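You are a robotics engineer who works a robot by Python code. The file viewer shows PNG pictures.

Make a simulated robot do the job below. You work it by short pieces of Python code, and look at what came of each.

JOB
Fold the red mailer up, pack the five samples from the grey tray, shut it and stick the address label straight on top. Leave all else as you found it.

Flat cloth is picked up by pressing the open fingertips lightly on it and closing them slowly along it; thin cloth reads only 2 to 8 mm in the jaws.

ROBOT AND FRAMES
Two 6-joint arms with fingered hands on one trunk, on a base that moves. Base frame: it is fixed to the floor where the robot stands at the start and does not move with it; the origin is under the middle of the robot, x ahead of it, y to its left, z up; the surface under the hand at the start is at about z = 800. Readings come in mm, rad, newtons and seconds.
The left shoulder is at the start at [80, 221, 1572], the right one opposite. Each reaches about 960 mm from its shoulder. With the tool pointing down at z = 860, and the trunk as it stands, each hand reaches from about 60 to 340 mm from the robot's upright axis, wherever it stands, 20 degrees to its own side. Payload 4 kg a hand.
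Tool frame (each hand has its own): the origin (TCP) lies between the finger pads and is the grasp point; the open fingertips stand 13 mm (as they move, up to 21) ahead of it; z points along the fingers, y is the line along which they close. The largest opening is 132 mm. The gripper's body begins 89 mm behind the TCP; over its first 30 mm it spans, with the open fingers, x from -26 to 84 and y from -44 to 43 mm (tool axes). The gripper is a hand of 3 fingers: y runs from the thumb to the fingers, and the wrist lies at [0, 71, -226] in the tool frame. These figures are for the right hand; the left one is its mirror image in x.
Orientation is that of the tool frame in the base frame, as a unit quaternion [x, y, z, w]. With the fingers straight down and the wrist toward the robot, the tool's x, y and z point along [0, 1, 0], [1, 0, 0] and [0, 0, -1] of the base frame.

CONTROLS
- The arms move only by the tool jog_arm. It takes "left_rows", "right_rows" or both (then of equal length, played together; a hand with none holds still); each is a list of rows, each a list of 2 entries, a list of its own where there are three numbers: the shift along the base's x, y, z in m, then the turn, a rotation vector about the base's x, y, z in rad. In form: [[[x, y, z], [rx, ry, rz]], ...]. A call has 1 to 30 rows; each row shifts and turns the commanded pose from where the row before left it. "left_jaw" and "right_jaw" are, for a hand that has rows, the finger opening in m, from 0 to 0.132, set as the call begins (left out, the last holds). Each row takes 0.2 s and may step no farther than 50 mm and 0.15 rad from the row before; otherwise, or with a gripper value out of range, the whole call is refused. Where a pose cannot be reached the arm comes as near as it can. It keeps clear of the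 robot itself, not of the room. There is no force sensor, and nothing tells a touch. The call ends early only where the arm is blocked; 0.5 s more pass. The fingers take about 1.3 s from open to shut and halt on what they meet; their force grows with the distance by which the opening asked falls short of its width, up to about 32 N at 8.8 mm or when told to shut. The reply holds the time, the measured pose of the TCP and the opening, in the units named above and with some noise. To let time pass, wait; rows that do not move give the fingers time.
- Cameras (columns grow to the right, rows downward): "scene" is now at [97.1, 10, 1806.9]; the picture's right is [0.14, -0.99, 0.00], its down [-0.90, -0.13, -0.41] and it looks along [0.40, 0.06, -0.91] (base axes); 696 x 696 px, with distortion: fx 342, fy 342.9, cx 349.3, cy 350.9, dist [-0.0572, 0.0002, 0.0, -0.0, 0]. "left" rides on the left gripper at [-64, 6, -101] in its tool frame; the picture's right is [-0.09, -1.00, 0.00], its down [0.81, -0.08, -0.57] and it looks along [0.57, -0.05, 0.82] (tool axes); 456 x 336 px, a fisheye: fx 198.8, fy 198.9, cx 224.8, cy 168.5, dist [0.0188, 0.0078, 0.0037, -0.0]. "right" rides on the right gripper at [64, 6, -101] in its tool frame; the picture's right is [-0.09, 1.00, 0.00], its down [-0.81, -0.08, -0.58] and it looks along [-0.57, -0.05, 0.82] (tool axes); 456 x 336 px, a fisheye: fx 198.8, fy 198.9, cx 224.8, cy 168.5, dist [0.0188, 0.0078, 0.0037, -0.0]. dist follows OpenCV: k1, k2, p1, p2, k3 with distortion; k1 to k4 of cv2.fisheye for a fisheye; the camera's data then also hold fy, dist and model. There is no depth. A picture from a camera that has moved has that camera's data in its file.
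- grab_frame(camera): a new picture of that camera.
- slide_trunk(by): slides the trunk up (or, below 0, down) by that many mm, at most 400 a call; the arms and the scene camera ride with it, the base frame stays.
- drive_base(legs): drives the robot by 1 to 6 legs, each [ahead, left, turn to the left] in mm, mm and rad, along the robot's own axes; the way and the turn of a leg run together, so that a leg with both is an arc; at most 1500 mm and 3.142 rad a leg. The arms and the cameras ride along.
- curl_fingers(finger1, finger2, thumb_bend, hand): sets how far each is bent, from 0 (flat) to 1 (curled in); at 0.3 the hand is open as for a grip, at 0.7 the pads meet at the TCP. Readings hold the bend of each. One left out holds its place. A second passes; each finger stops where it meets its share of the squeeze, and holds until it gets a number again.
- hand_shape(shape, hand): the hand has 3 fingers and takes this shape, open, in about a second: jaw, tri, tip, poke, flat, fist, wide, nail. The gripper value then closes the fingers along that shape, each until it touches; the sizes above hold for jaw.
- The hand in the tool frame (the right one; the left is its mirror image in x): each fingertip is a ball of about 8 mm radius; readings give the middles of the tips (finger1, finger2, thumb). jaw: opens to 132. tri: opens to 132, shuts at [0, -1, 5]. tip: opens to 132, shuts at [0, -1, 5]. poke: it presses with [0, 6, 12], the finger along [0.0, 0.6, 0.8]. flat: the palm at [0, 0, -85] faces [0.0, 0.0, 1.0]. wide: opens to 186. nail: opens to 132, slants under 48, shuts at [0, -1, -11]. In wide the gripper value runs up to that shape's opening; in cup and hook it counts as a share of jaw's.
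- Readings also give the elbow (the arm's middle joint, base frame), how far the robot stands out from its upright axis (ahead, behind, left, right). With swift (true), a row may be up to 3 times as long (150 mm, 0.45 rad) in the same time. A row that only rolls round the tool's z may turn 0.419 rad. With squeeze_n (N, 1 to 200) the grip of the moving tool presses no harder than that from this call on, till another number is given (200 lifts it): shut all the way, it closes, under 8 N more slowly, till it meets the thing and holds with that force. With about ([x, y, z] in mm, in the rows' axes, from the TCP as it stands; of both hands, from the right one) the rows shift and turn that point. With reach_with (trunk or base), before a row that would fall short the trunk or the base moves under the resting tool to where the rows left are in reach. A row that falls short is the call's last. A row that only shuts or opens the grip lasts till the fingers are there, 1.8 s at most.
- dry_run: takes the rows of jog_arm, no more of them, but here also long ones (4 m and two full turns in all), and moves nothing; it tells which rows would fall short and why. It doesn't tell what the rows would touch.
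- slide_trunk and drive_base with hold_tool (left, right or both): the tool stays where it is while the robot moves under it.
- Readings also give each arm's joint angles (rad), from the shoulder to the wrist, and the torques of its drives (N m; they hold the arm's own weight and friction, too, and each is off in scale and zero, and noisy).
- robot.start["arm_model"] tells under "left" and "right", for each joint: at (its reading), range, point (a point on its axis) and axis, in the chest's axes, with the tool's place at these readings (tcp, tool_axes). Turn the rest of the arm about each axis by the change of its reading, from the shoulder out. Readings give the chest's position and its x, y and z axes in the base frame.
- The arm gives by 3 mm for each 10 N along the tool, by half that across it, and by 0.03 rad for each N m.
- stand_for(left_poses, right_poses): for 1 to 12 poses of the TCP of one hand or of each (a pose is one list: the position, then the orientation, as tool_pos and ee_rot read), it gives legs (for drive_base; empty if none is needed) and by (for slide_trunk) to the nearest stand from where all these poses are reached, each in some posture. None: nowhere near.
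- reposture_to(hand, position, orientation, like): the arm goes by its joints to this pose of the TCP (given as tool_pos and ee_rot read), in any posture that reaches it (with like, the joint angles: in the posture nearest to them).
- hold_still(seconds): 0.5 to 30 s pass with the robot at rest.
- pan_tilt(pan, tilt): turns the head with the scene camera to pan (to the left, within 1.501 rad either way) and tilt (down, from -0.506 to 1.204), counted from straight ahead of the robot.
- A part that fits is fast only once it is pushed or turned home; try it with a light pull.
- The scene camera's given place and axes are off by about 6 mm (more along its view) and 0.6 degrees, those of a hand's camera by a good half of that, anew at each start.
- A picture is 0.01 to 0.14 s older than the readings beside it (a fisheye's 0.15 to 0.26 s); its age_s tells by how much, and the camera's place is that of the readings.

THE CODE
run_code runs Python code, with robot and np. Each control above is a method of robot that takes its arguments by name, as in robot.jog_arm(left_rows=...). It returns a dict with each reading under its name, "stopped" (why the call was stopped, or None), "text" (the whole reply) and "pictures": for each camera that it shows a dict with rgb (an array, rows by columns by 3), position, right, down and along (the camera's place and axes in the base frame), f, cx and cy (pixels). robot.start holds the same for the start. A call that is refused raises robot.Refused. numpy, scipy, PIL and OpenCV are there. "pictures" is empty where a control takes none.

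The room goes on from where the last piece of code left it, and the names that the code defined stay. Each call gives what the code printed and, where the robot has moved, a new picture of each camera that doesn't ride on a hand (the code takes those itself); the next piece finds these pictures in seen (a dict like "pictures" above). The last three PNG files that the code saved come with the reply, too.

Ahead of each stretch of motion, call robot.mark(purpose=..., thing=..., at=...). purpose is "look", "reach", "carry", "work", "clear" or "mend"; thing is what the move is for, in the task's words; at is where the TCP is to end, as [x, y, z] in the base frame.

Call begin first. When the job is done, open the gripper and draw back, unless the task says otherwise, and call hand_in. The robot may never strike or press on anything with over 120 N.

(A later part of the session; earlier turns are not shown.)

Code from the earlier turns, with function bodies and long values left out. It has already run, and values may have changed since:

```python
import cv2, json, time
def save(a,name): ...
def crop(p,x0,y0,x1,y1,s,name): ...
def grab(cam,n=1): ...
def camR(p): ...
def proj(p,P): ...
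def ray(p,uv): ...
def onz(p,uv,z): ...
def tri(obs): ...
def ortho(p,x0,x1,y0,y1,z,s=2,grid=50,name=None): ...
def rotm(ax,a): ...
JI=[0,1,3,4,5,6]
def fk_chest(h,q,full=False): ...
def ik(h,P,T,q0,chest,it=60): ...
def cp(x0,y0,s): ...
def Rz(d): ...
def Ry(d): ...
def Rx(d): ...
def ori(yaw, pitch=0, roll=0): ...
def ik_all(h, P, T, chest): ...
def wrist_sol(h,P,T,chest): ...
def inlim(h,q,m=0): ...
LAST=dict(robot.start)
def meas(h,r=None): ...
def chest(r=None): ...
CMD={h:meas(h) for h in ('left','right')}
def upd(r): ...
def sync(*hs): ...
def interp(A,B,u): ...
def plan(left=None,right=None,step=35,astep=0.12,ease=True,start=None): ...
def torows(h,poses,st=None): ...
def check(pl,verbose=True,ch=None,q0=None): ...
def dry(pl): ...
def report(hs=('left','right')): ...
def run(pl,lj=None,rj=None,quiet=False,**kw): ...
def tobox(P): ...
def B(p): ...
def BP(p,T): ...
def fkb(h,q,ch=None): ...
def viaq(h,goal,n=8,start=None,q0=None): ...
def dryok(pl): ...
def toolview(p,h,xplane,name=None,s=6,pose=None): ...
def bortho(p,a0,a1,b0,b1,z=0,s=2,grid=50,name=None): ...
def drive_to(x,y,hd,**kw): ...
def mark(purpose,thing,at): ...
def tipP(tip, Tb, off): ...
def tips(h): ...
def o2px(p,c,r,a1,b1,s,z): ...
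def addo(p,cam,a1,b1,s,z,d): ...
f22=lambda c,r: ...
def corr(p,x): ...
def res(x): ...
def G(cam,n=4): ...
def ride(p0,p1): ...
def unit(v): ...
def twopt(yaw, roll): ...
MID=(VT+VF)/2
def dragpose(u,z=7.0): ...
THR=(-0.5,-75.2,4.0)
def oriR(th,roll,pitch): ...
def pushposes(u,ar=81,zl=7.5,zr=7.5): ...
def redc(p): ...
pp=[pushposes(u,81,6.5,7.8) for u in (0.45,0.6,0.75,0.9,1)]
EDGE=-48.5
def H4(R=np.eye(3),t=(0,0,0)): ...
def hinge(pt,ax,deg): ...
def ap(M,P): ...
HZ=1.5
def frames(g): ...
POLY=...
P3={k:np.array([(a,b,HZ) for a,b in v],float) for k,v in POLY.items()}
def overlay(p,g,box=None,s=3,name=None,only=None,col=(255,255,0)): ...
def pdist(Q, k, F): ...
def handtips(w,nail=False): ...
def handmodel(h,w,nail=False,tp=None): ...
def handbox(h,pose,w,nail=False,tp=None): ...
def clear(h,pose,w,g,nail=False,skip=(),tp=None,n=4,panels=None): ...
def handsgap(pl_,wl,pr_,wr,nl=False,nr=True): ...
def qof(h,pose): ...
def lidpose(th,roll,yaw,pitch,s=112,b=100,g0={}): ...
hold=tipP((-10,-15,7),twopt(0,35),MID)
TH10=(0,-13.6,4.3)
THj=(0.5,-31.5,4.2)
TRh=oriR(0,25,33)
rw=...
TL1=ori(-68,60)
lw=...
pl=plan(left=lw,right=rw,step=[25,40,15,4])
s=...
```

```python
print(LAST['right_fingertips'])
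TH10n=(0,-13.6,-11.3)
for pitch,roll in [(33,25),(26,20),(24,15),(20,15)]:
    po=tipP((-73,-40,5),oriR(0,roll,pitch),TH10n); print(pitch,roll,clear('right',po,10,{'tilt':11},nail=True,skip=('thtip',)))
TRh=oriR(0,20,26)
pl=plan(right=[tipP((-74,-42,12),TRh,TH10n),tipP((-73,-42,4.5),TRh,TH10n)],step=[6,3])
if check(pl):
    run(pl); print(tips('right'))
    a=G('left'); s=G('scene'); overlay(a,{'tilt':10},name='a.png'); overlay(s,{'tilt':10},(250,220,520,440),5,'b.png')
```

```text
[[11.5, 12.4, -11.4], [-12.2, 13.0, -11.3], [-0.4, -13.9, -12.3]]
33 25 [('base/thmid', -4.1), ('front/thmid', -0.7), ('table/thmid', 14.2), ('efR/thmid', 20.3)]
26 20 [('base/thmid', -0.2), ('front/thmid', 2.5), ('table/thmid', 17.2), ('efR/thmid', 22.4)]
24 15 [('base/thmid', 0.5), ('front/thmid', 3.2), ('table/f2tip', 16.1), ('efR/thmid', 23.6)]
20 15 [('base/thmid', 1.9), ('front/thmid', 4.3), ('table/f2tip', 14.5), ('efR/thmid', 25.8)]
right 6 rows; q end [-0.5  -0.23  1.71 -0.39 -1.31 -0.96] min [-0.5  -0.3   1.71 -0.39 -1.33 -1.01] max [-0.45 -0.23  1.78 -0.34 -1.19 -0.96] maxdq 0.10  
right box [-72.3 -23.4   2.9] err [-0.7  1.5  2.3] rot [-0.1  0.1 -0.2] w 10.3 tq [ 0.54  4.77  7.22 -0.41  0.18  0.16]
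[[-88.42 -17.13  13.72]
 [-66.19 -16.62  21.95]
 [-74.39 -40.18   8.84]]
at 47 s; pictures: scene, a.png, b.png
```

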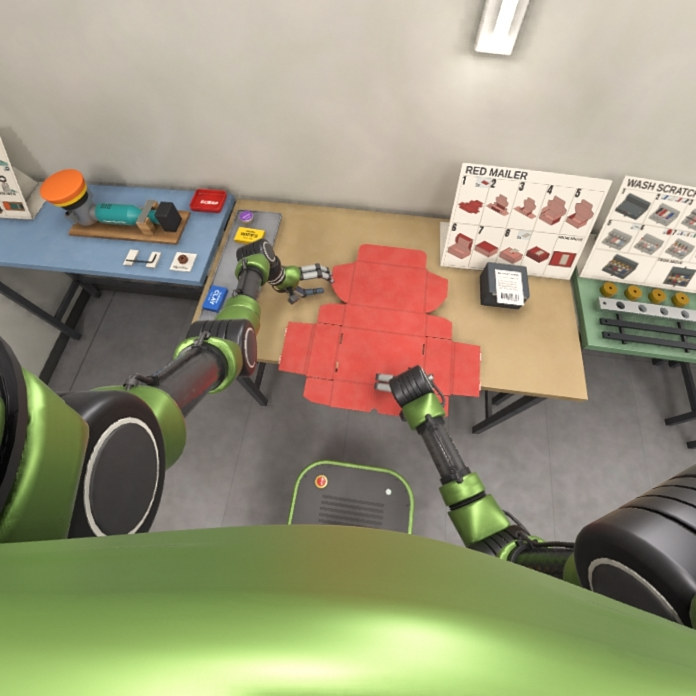

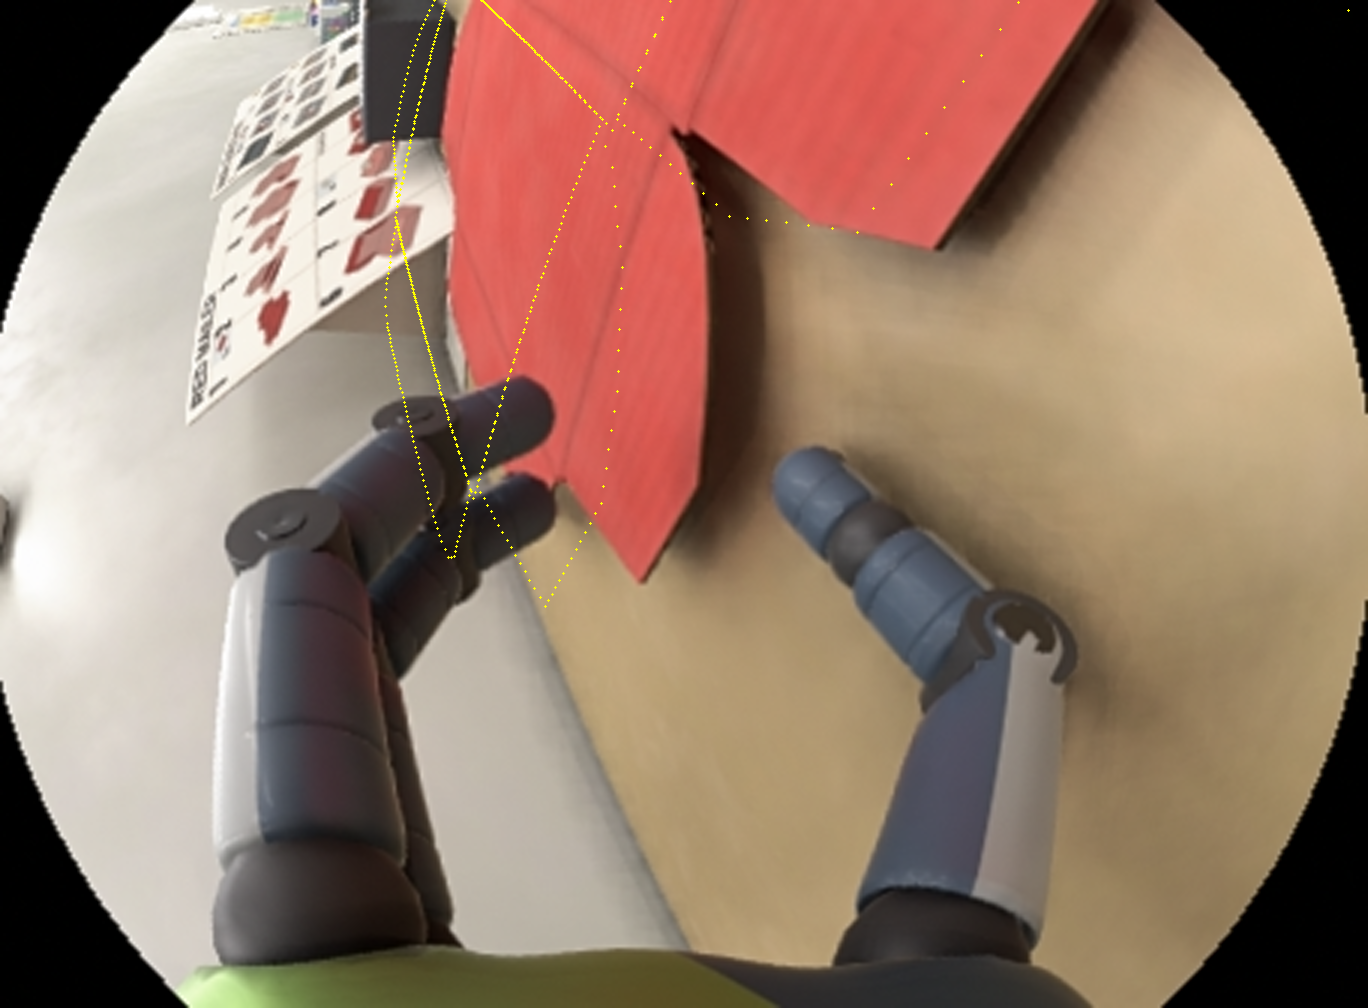

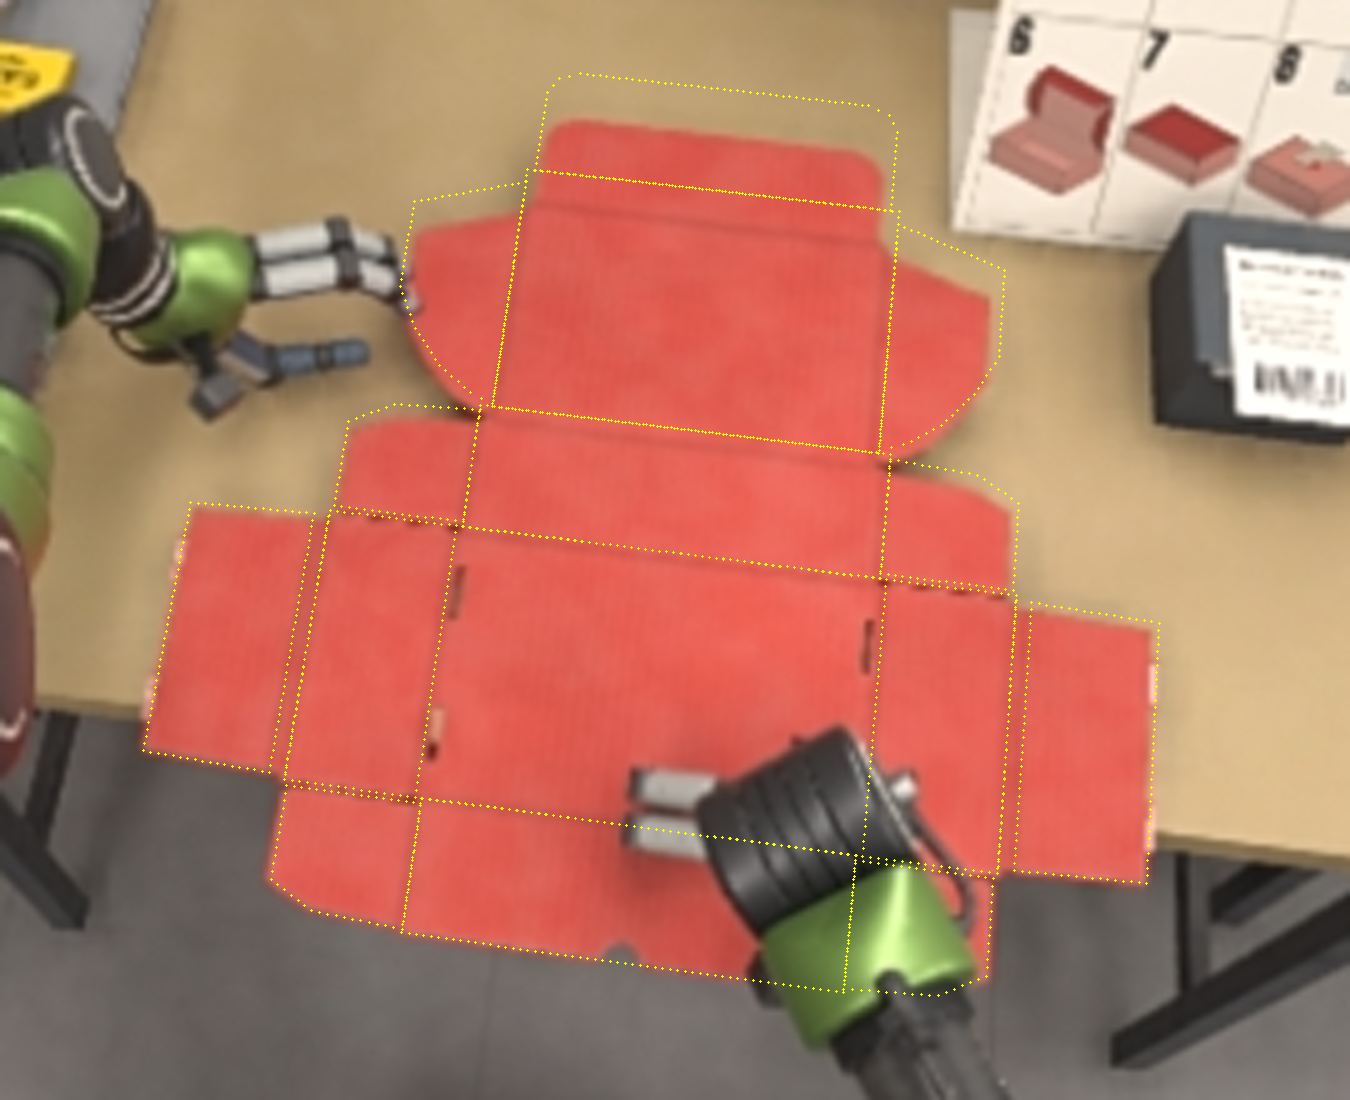

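```python
rw=[tipP((-73,-42,1.8),TRh,TH10n)]
lw=[tipP((190,203,14),TL1,THj)]
lw+=[tipP((190,165,15),ori(-64,62),THj),tipP((193,112,21),ori(-62,67),THj)]
g={'tilt':8.5,'back':-1}
for p_ in lw: print(clear('left',p_,45,g),qof('left',p_))
pl=plan(left=lw,right=rw,step=[1.5,22,22])
if check(pl):
    mark('reach','lid of the mailer',lw[-1][0]); run(pl); print(tips('left'),tips('right')[2])
    a=G('left'); s=G('scene'); overlay(a,g,name='a.png'); overlay(s,g,(250,220,520,440),5,'b.png')
```

```text
[('table/thmid', 2.8), ('dustL/f2tip', 19.7), ('ebL/thtip', 44.1), ('lid/f1tip', 54.5)] [ 0.18  0.58  0.    0.65  0.37 -1.18 -1.5 ]
[('table/thmid', 2.0), ('dustL/thtip', 10.9), ('ebL/thprox', 23.5), ('lid/f1tip', 29.4)] [ 0.12  0.5   0.    0.77  0.39 -1.17 -1.37]
[('ebL/thprox', 1.4), ('table/thmid', 3.5), ('lid/thtip', 4.8), ('dustL/thtip', 4.8)] [ 0.04  0.46  0.    0.81  0.48 -1.1  -1.3 ]
left 7 rows; q end [ 0.04  0.46  0.81  0.48 -1.1  -1.3 ] min [ 0.04  0.46  0.65  0.37 -1.18 -1.5 ] max [ 0.18  0.58  0.81  0.48 -1.1  -1.3 ] maxdq 0.07  
right 7 rows; q end [-0.5  -0.23  1.71 -0.39 -1.31 -0.96] min [-0.5  -0.23  1.71 -0.39 -1.31 -0.96] max [-0.5  -0.23  1.72 -0.39 -1.31 -0.96] maxdq 0.01  
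left box [196.8 105.2  52.3] err [0.3 0.9 0.7] rot [-0.2 -0.2  0.3] w 43.7 tq [ 0.16 15.7   6.34  0.22  0.09 -0.09]
right box [-71.8 -22.1   1.5] err [-0.2  2.7  3.6] rot [ 0.  -0.  -0.1] w 9.9 tq [ 2.24  3.15  7.22 -0.54 -0.2   0.08]
[[194.6   84.76  77.79]
 [214.37  96.97  78.73]
 [193.31 112.02  20.69]] [-73.23 -40.22   6.02]
at 49 s; pictures: scene, a.png, b.png
```

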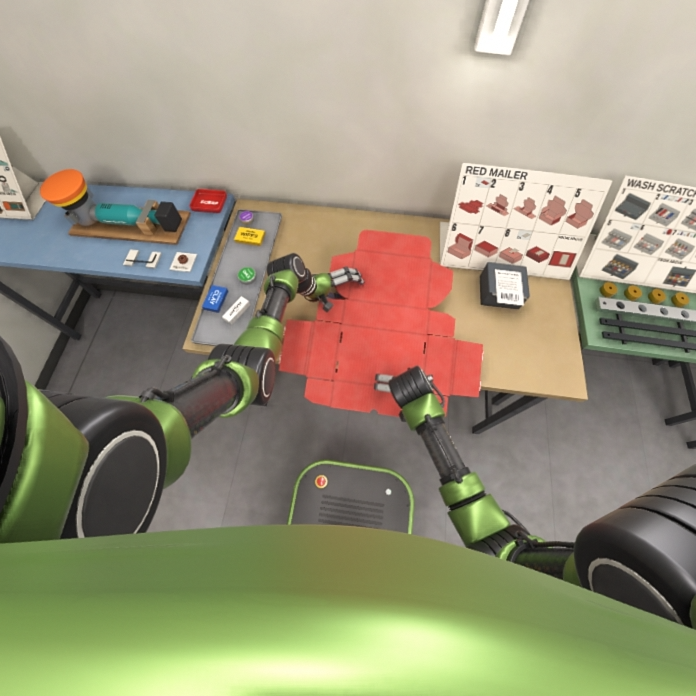

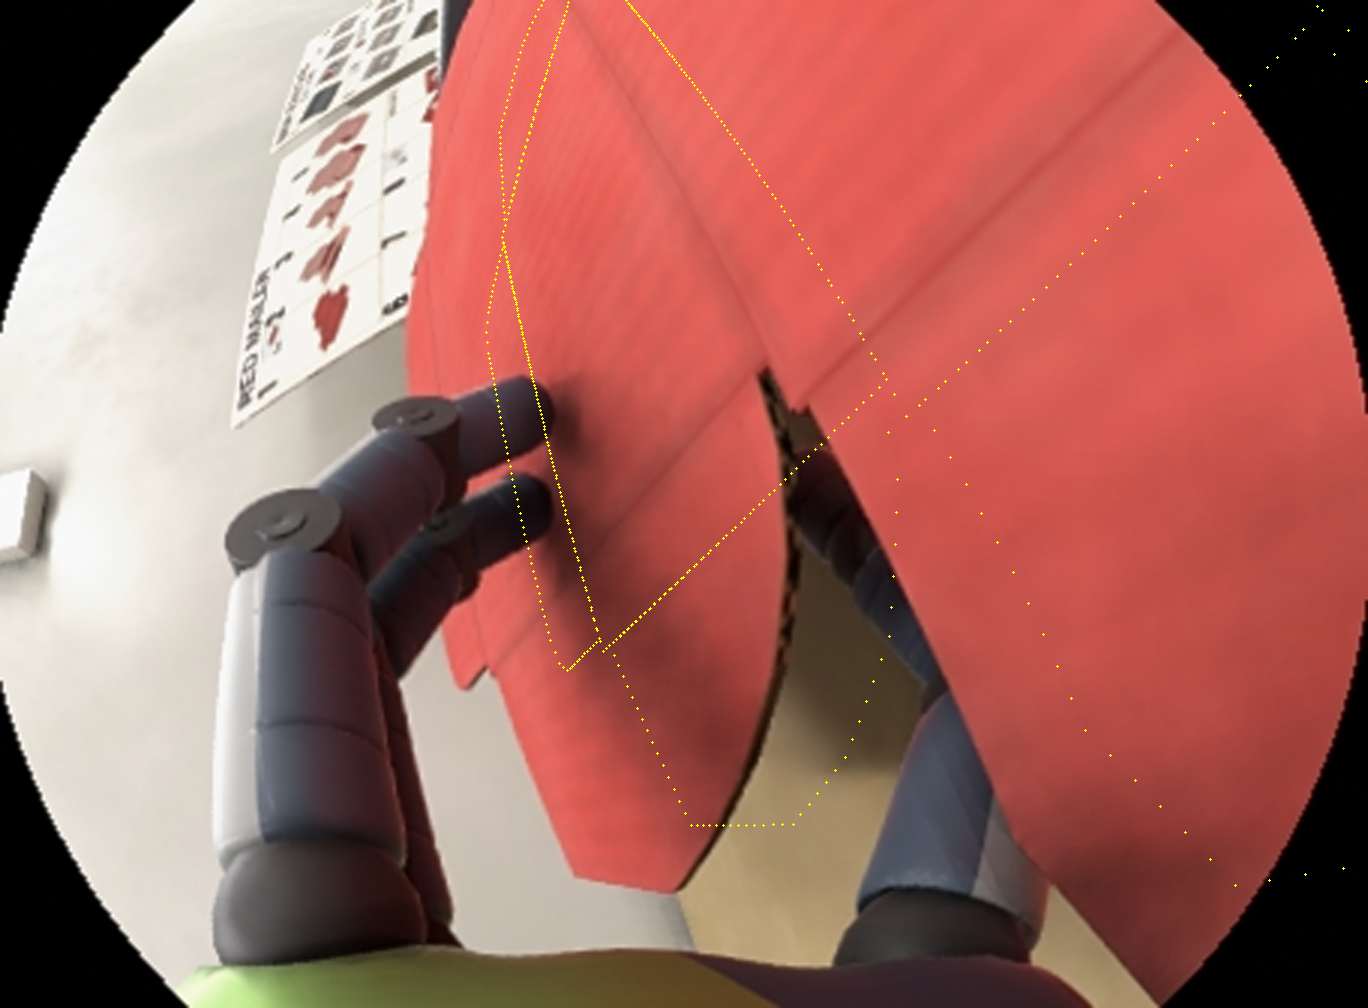

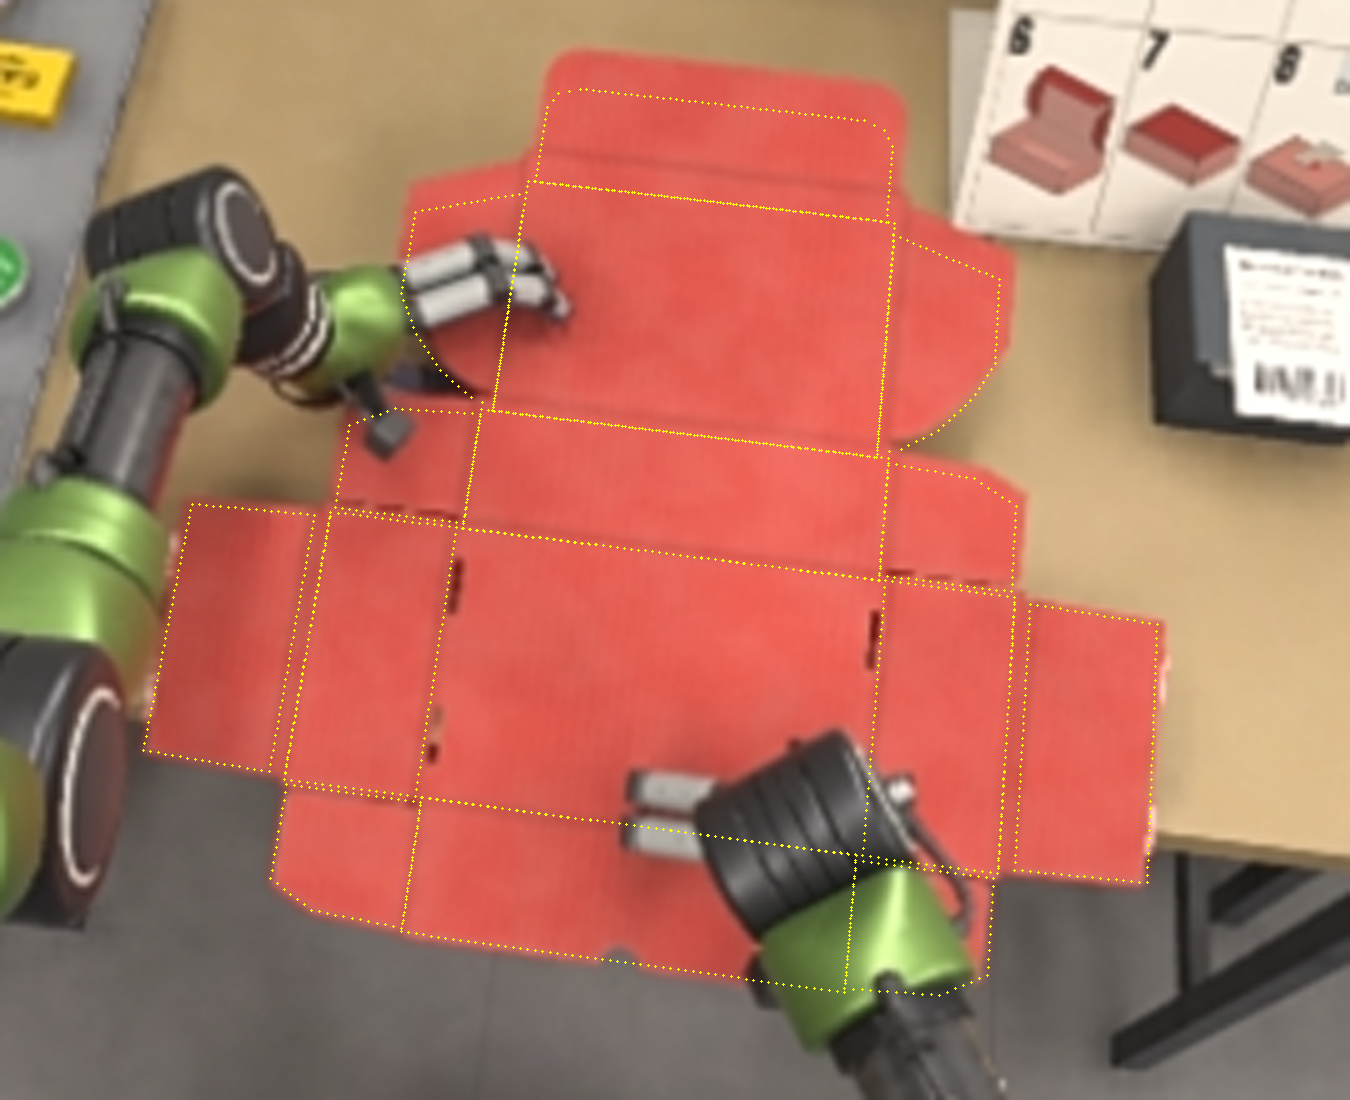

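```python
SCH=np.array([[13,0,-62,67],[22,8,-66,73],[30,18,-72,78],[50,32,-82,86],[70,42,-88,90],[90,50,-90,90],[105,57,-90,90],[115,60,-90,88],[125,62,-92,86]])
def lp(th,b=102): 
    r_,y_,p_=[np.interp(th,SCH[:,0],SCH[:,i]) for i in (1,2,3)]; return lidpose(th,r_,y_,p_,b=b)
TRh=oriR(0,24,24); hold=tipP((-8,-50,4.5),TRh,TH10n)
rw=[tipP((-62,-44,24),TRh,TH10n),tipP((-14,-50,26),TRh,TH10n),hold]
lw=[CMD['left'],interp(CMD['left'],lp(20,106),.5),lp(20,106)]
pl=plan(left=lw,right=rw,step=[14,26,8])
print(clear('right',hold,10,{'back':110},nail=True,skip=('thtip',)))
ths=[30,40,50,60,70,80,88,95]
for t in ths: print(t,clear('left',lp(t),45,{'back':t},skip=('thtip',),n=2),qof('left',lp(t))[JI])
if check(pl):
    mark('work','back wall of the mailer',lp(95)[0]); run(pl); print(tips('right')[2])
    pl=plan(left=[lp(t) for t in ths],step=20)
    if check(pl): run(pl); report(('right',))
    g={'back':95}; a=G('left'); s=G('scene'); overlay(a,g,name='a.png'); overlay(s,g,(250,200,520,440),5,'b.png')
```

```text
[('base/thmid', -4.8), ('table/thmid', -1.8), ('outR/thmid', 13.5), ('tuck/wrist', 38.2)]
30 [('dustL/thmid', 4.1), ('lid/thmid', 5.3)] [ 0.11  0.39  0.81  0.88 -0.95 -1.92]
40 [('dustL/thmid', 5.4), ('lid/thmid', 6.5)] [ 0.14  0.39  0.8   1.02 -0.98 -2.17]
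50 [('dustL/thmid', 6.8), ('lid/thmid', 7.8)] [ 0.17  0.39  0.79  1.13 -1.04 -2.39]
60 [('dustL/thmid', 7.2), ('lid/thmid', 8.1)] [ 0.18  0.35  0.87  1.16 -1.09 -2.48]
70 [('dustL/thmid', 7.7), ('lid/thmid', 8.5)] [ 0.19  0.31  0.94  1.18 -1.13 -2.57]
80 [('dustL/thmid', 7.2), ('lid/thmid', 8.0)] [ 0.2   0.24  1.06  1.19 -1.14 -2.6 ]
88 [('dustL/thmid', 6.8), ('lid/thmid', 7.7)] [ 0.21  0.18  1.14  1.2  -1.15 -2.64]
95 [('dustL/thmid', 6.4), ('lid/thmid', 7.3)] [ 0.22  0.14  1.19  1.23 -1.14 -2.7 ]
left 8 rows; q end [ 0.06  0.41  0.85  0.62 -1.02 -1.49] min [ 0.04  0.41  0.81  0.48 -1.1  -1.49] max [ 0.06  0.46  0.85  0.62 -1.02 -1.3 ] maxdq 0.05  
right 8 rows; q end [-0.43 -0.11  1.59 -0.45 -1.24 -0.99] min [-0.52 -0.24  1.59 -0.46 -1.33 -1.  ] max [-0.43 -0.11  1.75 -0.41 -1.24 -0.93] maxdq 0.05  
left box [186.9 101.4  63.3] err [-0.4  1.   1.6] rot [-0.4  0.2  0.1] w 45.6 tq [-0.15 15.72  6.6   0.76 -0.15 -0.16]
right box [ -5.2 -33.9   6.2] err [ 0.8 -0.9  6.1] rot [-0.2  0.2  0.1] w 10.4 tq [-1.23  5.46  4.79  0.76  0.19  0.07]
[ -9.46 -49.77  14.45]
left 12 rows; q end [ 0.22  0.14  1.19  1.23 -1.14 -2.7 ] min [ 0.08  0.14  0.79  0.66 -1.15 -2.7 ] max [ 0.22  0.4   1.19  1.23 -0.95 -1.57] maxdq 0.17  
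left box [ 55.8 108.5 133.9] err [0.8 2.3 1.1] rot [-0.4  0.2 -0.3] w 43.0 tq [ 0.37 10.13  6.15  0.38 -0.58 -0.13]
right box [ -6.2 -30.1   8.6] err [-0.2  2.8  8.5] rot [0. 0. 0.] w 10.4 tq [ 3.78  2.11  3.66 -1.08 -0.42  0.04]
at 54 s; pictures: scene, a.png, b.png
```

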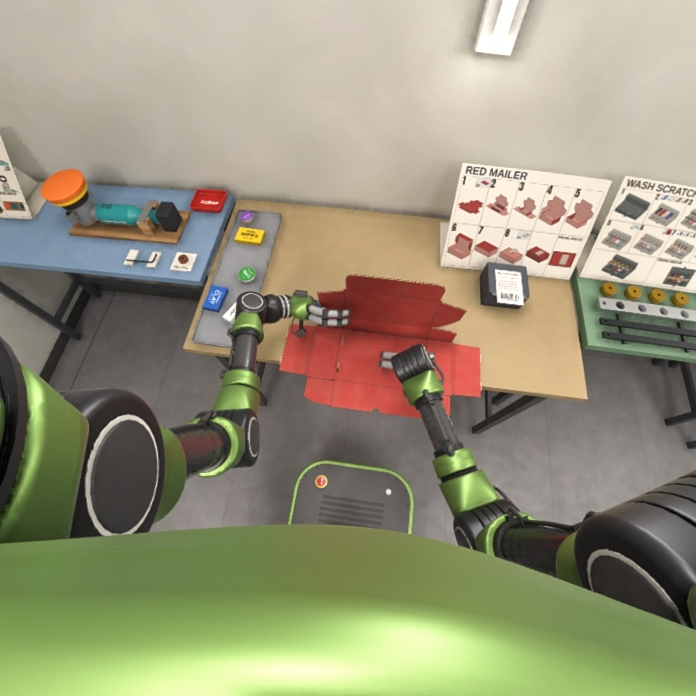

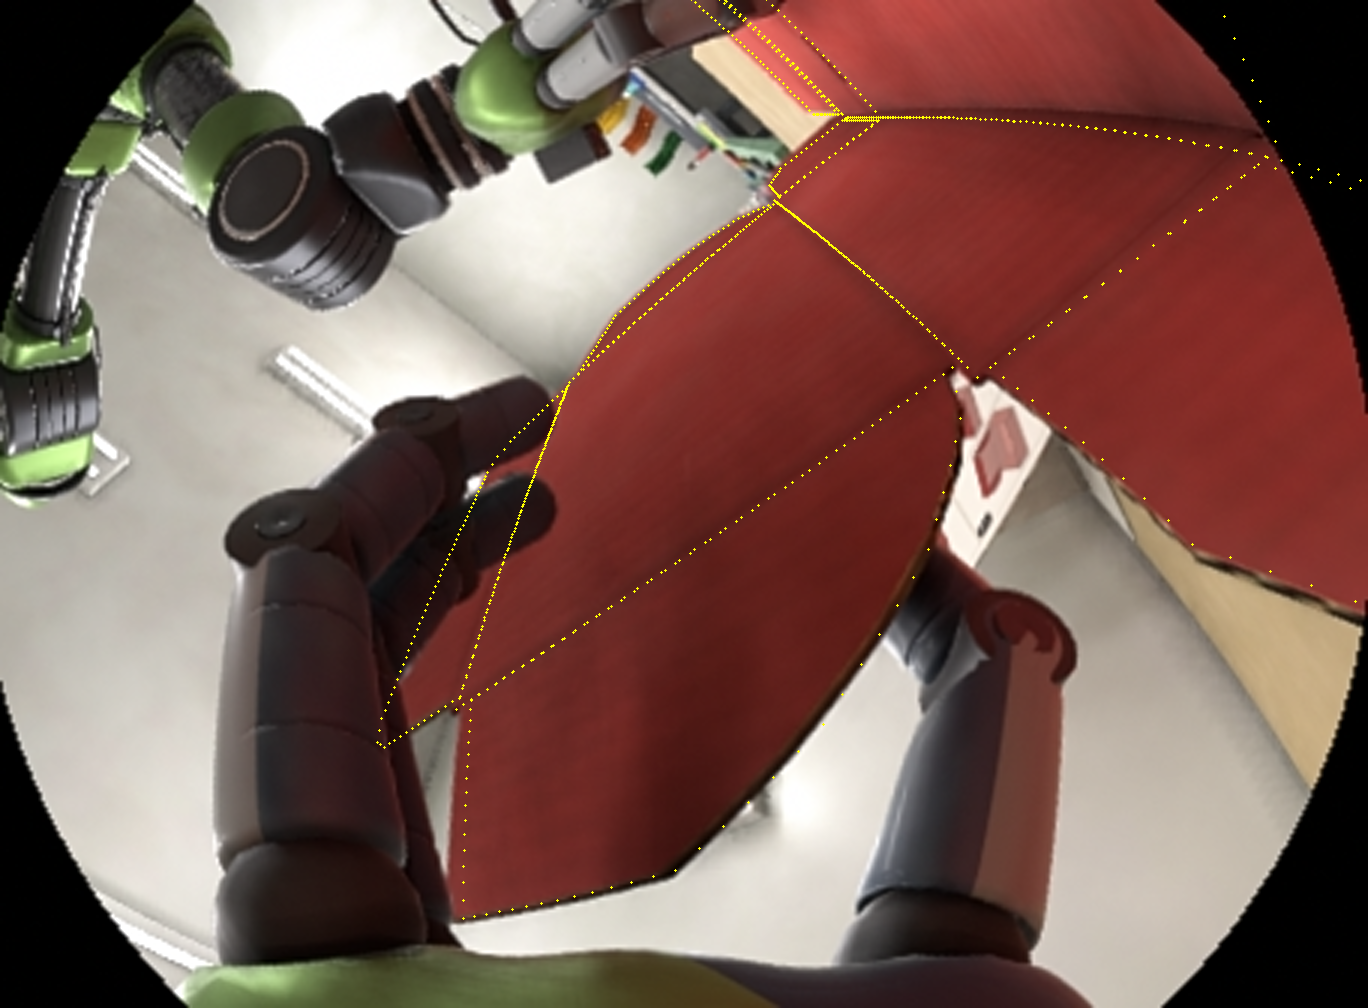

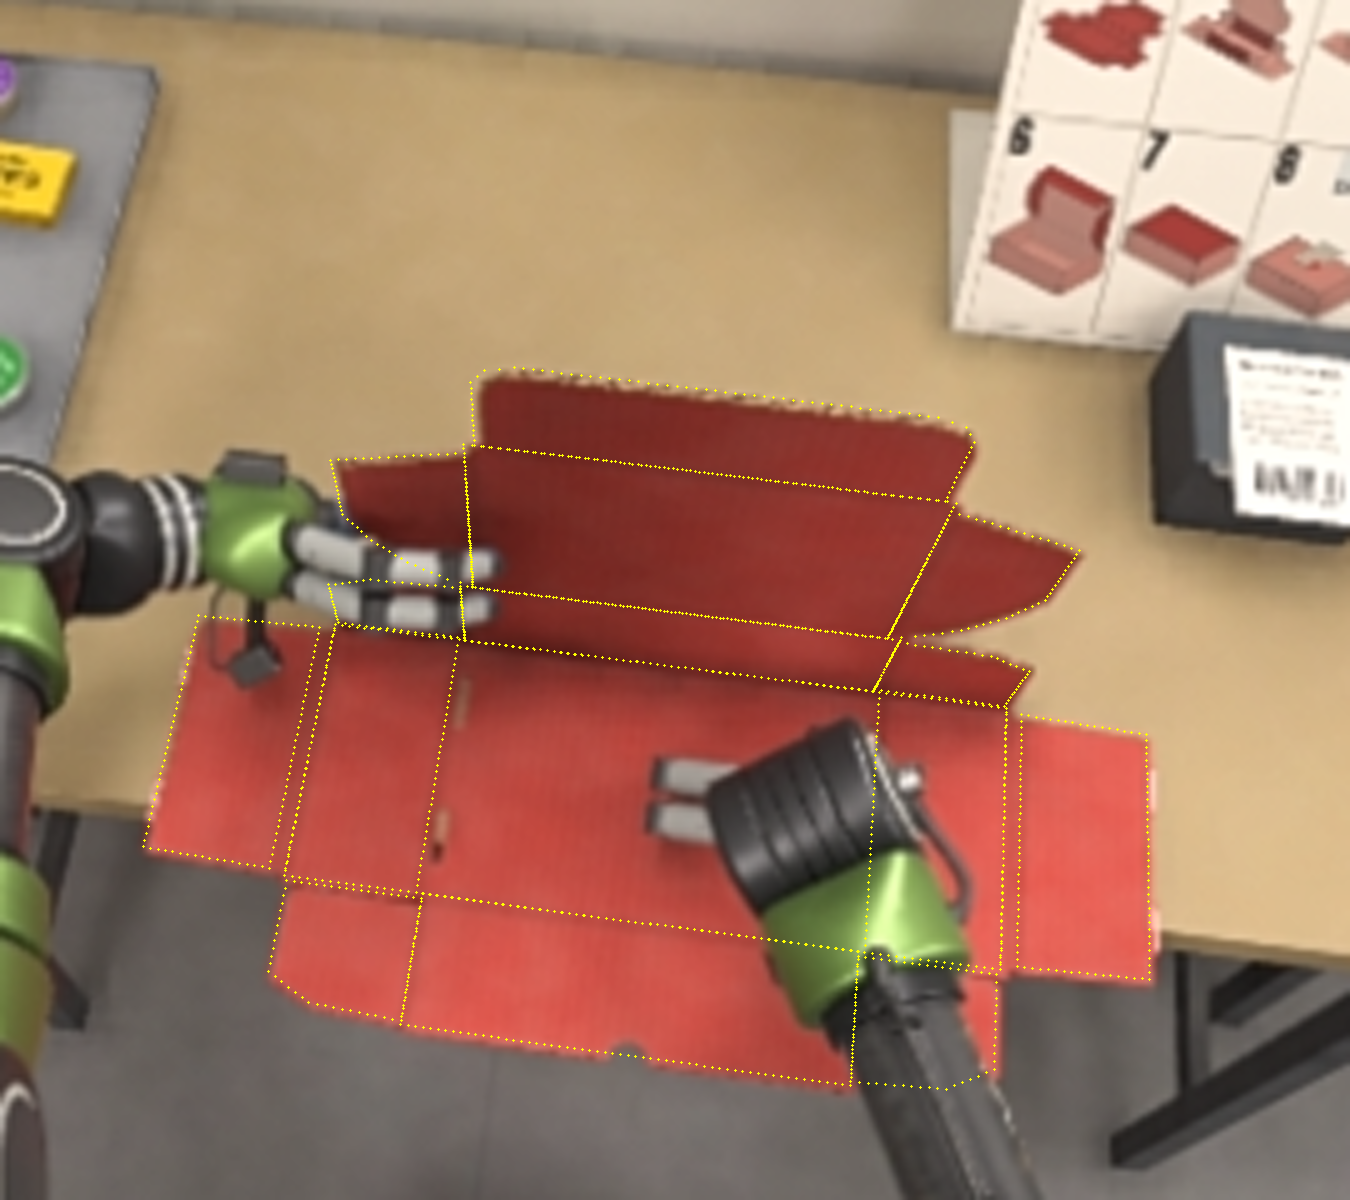

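```python
print(tips('right'),LAST['chest position'])
pl=plan(left=[lp(t) for t in (85,75)],step=15)
run(pl); report(('right',)); print(tips('right'),LAST['chest position'])
g={'back':75}; a=G('left'); s=G('scene'); overlay(a,g,name='a.png'); overlay(s,g,(250,170,520,440),4.5,'b.png');
```

```text
[[-23.03 -23.47  18.06]
 [ -1.43 -22.87  27.82]
 [ -8.16 -48.24  12.93]] [-98.3, 68.8, 1460.0]
left box [ 96.2 107.1 130.6] err [-0.1  0.9  1.3] rot [-0.2 -0.2 -0.2] w 44.4 tq [-1.03 12.38  6.1   0.55 -0.4  -0.11]
right box [ -6.1 -30.3   8.4] err [-0.   2.7  8.3] rot [0. 0. 0.] w 10.4 tq [ 3.53  2.34  3.45 -0.93 -0.42  0.1 ]
[[-22.84 -23.59  17.86]
 [ -1.25 -22.99  27.62]
 [ -7.97 -48.36  12.73]] [-98.1, 69.0, 1459.9]
at 56 s; pictures: scene, a.png, b.png
```

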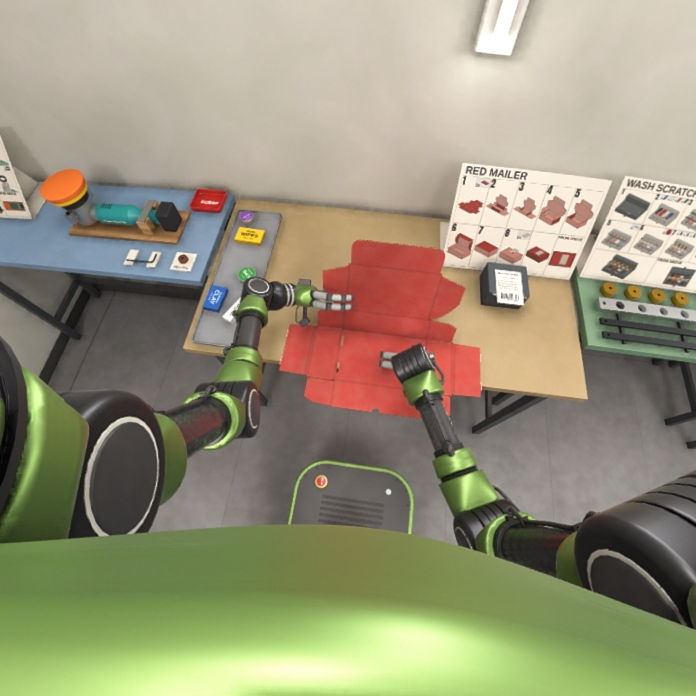

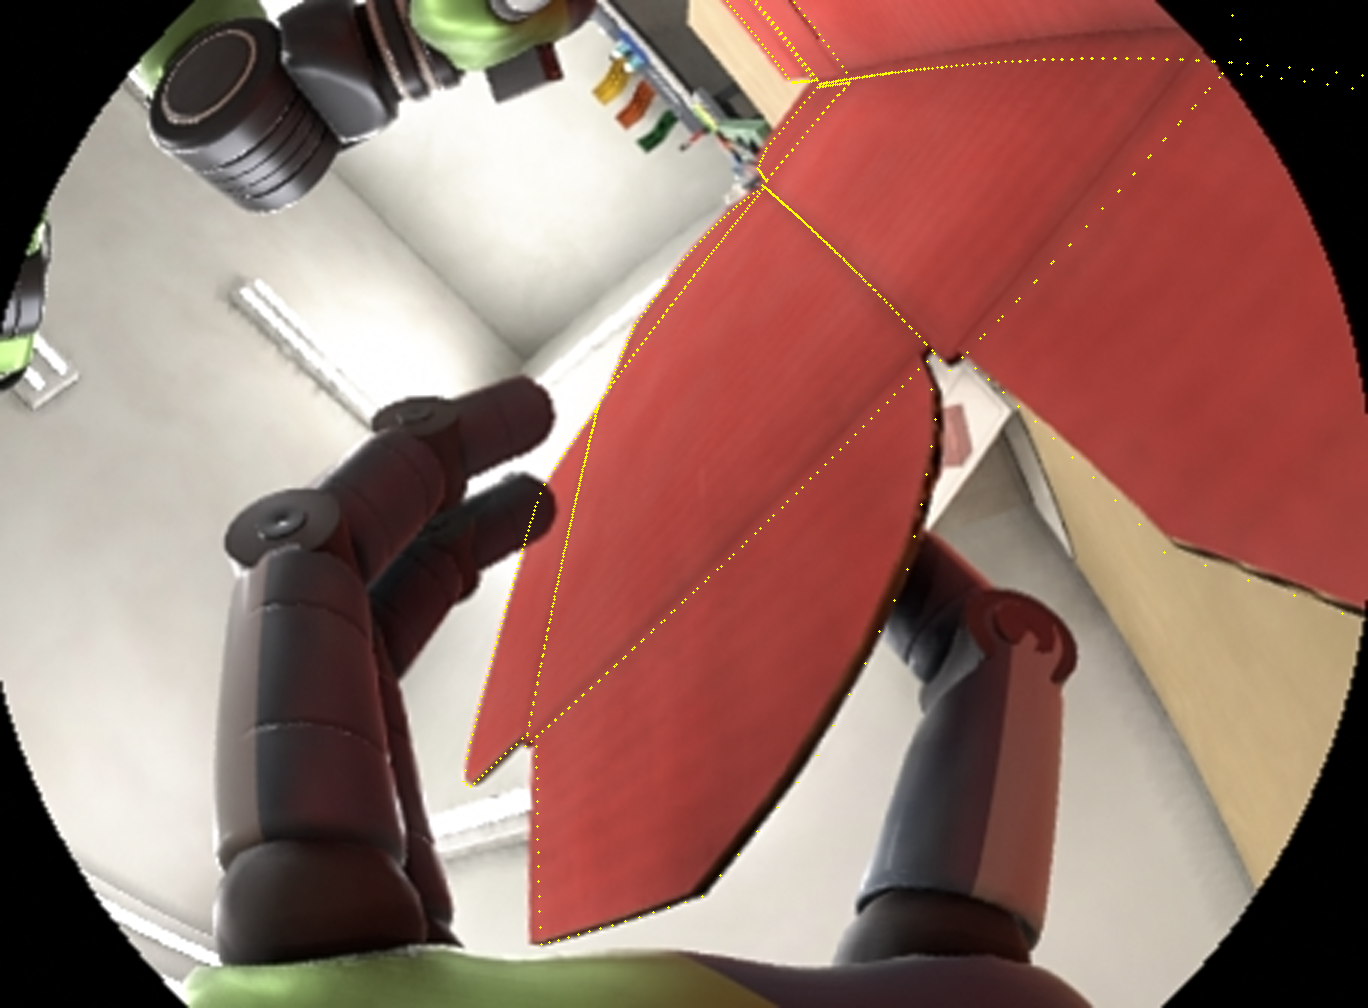

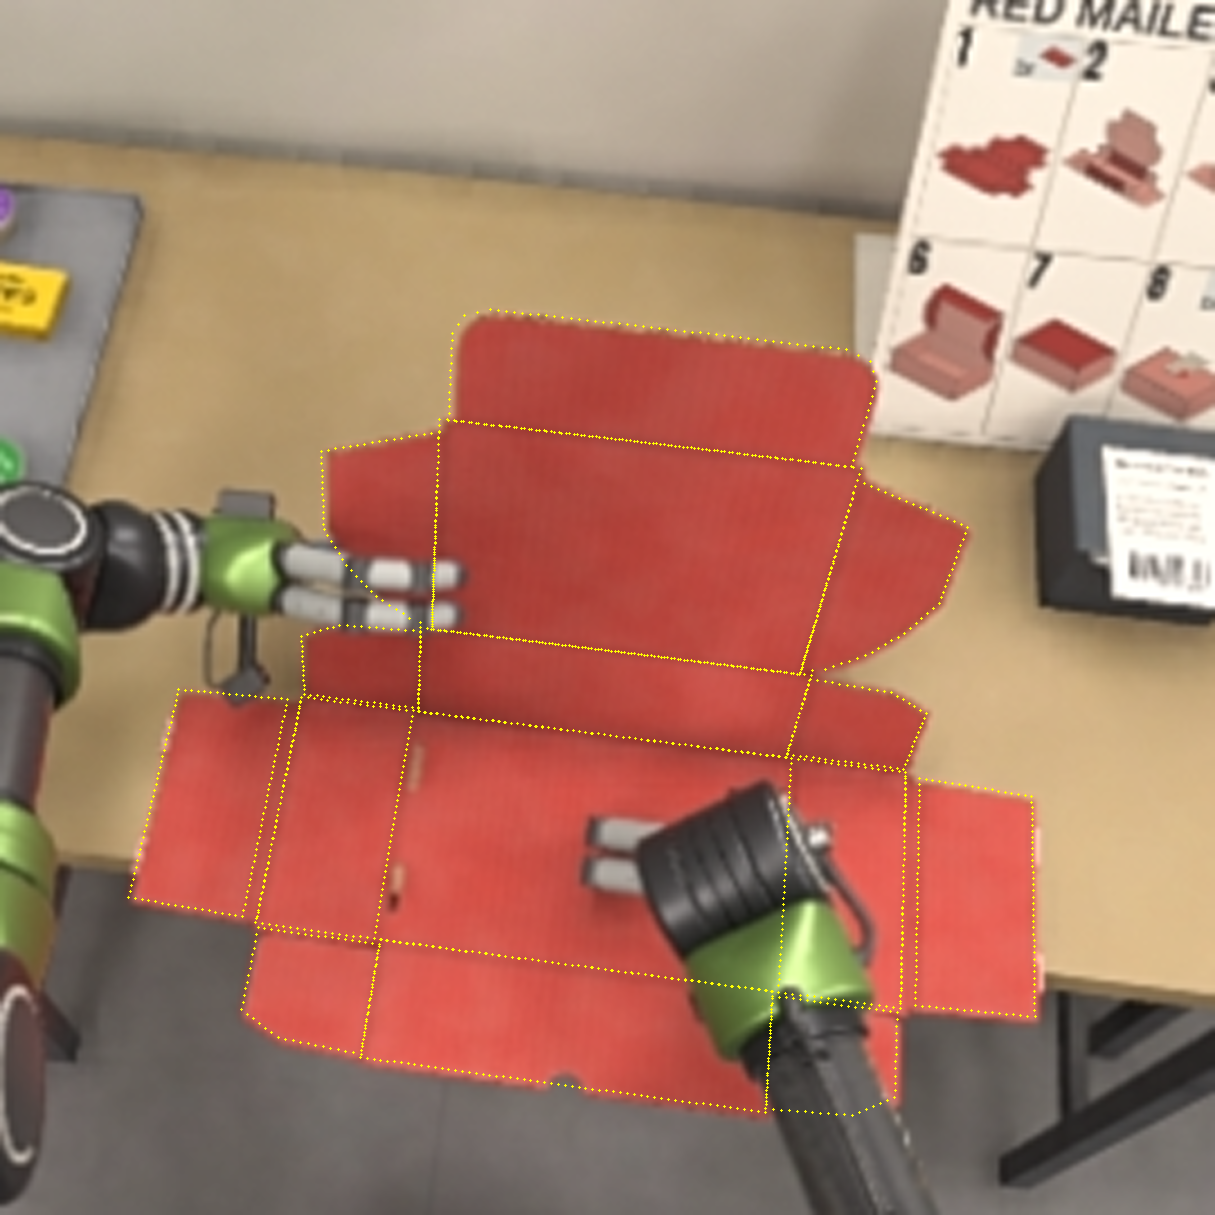

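```python
pl=plan(left=[lp(t) for t in (65,55)],right=[(CMD['right'][0]+[0,0,1.5],CMD['right'][1]),(CMD['right'][0]+[0,0,3],CMD['right'][1])],step=15)
run(pl)
g={'back':55}; a=G('left'); s=G('scene'); overlay(a,g,name='a.png'); overlay(s,g,(250,170,520,440),4.5,'b.png');
```

```text
left box [134.4 103.3 113.4] err [ 0.6 -1.2  0.2] rot [-0.2  0.1  0.1] w 43.1 tq [-0.18 13.52  6.94  0.4  -0.35  0.05]
right box [ -6.3 -30.7   8.6] err [-0.3  2.2  5.5] rot [-0.1 -0.1 -0. ] w 9.8 tq [ 3.58  4.5   4.72 -0.84 -0.23  0.07]
at 57 s; pictures: scene, a.png, b.png
```

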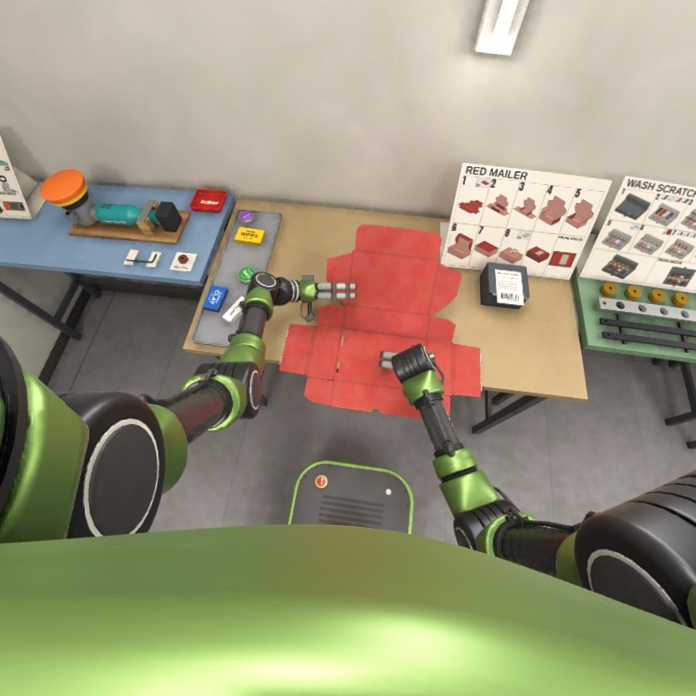

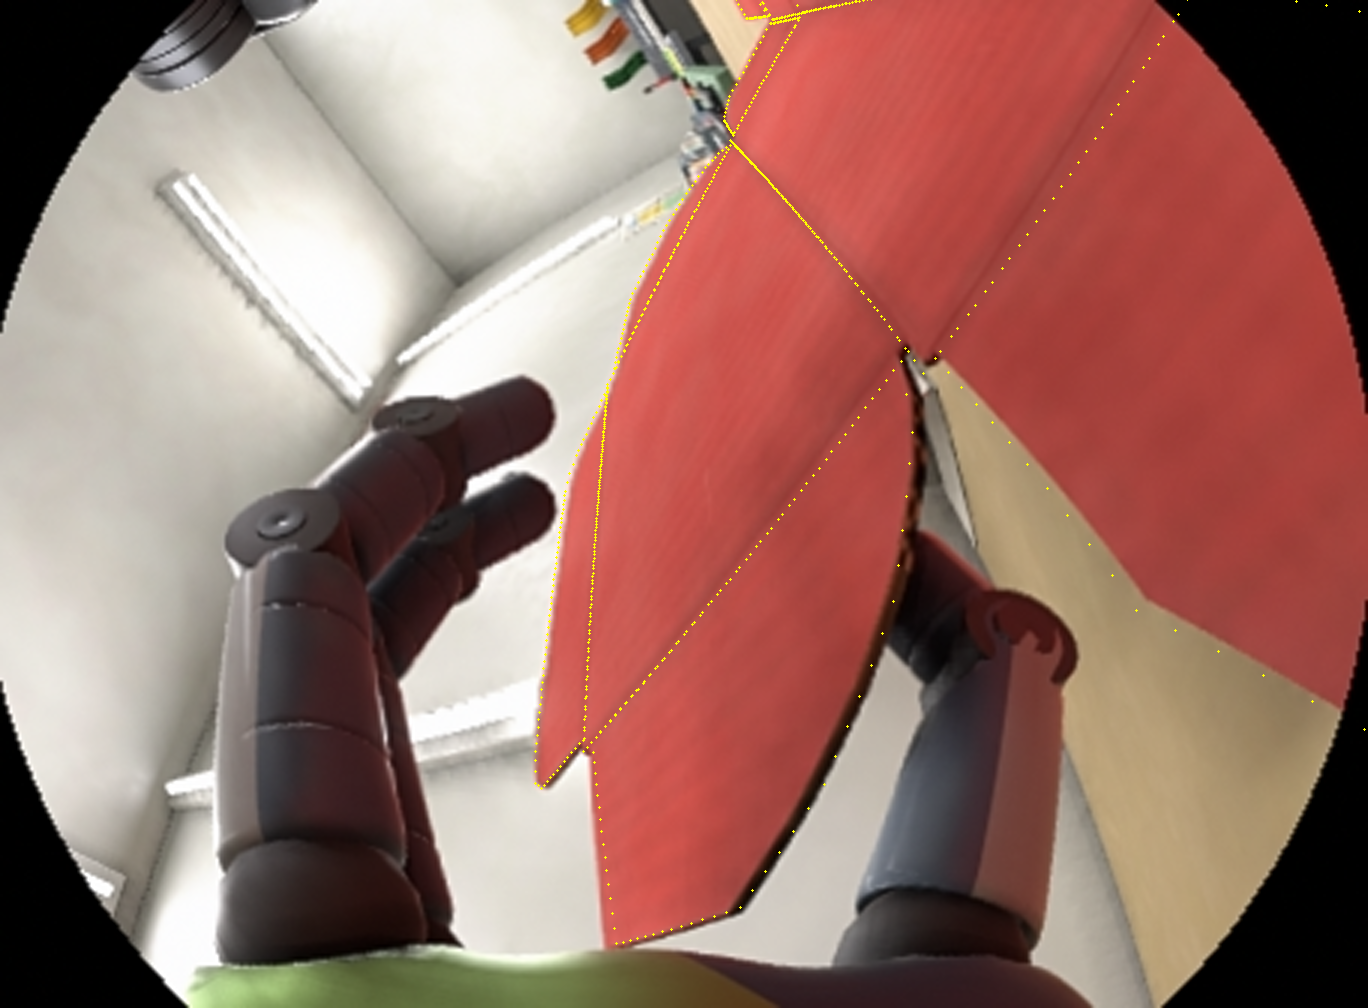

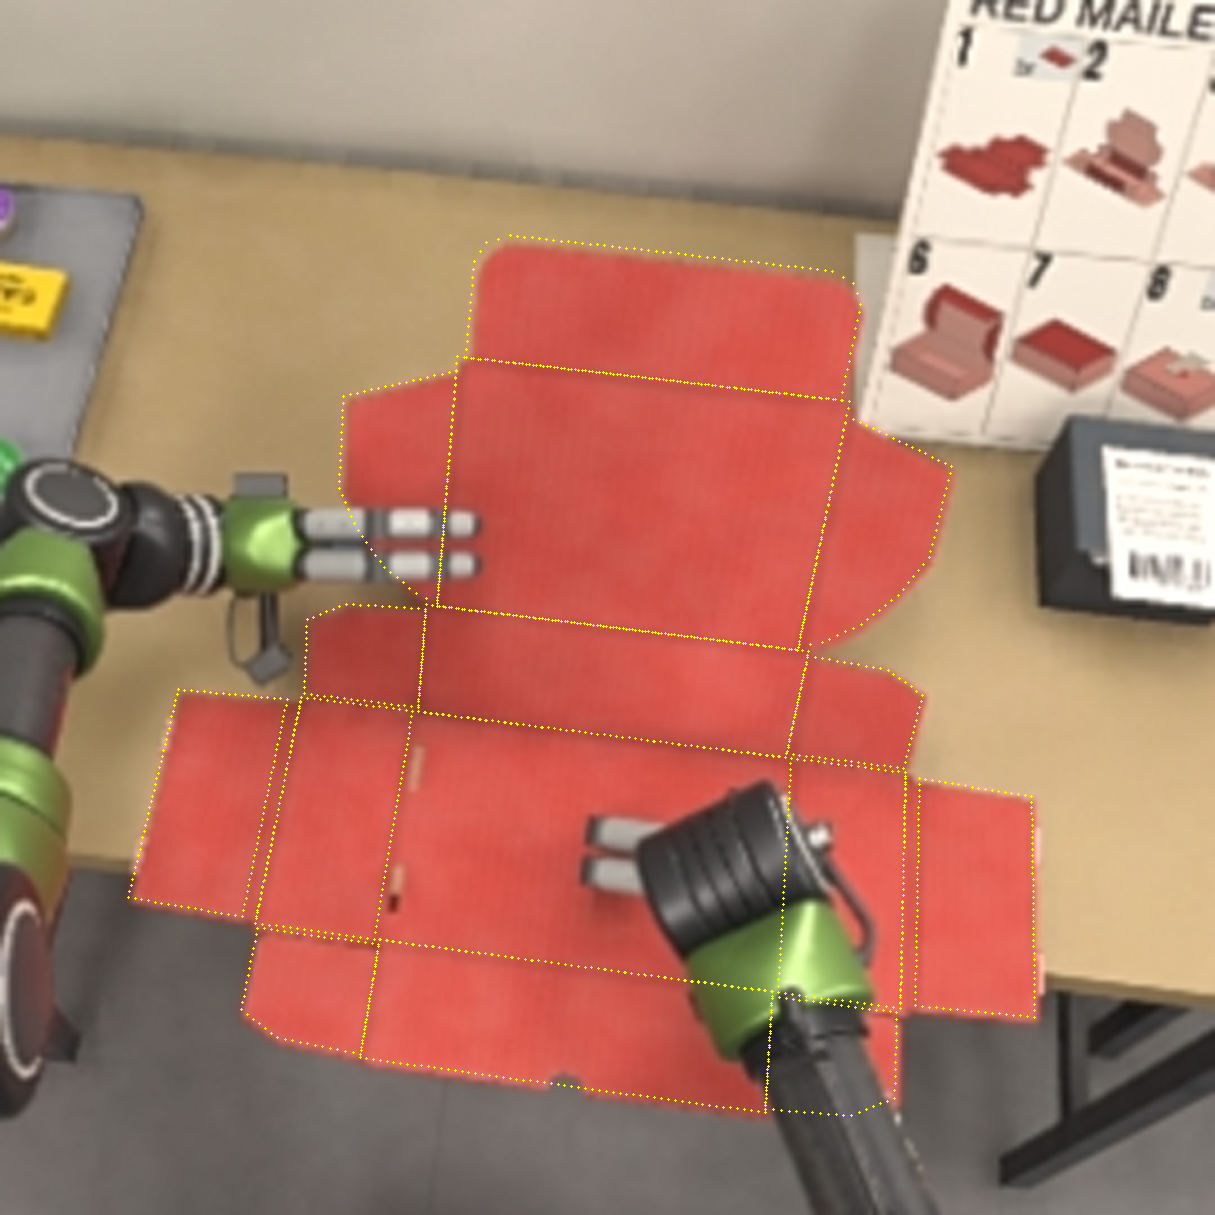

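```python
pl=plan(left=[lp(t) for t in (45,36)],step=15)
run(pl)
g={'back':36}; a=G('left'); s=G('scene'); overlay(a,g,name='a.png'); overlay(s,g,(250,170,520,440),4.5,'b.png');
```

```text
left box [166.1 101.2  89.8] err [1.8 0.4 1.2] rot [-0.3 -0.1  0.3] w 45.2 tq [ 0.53 14.39  6.08  0.27 -0.22 -0.12]
at 58 s; pictures: scene, a.png, b.png
```

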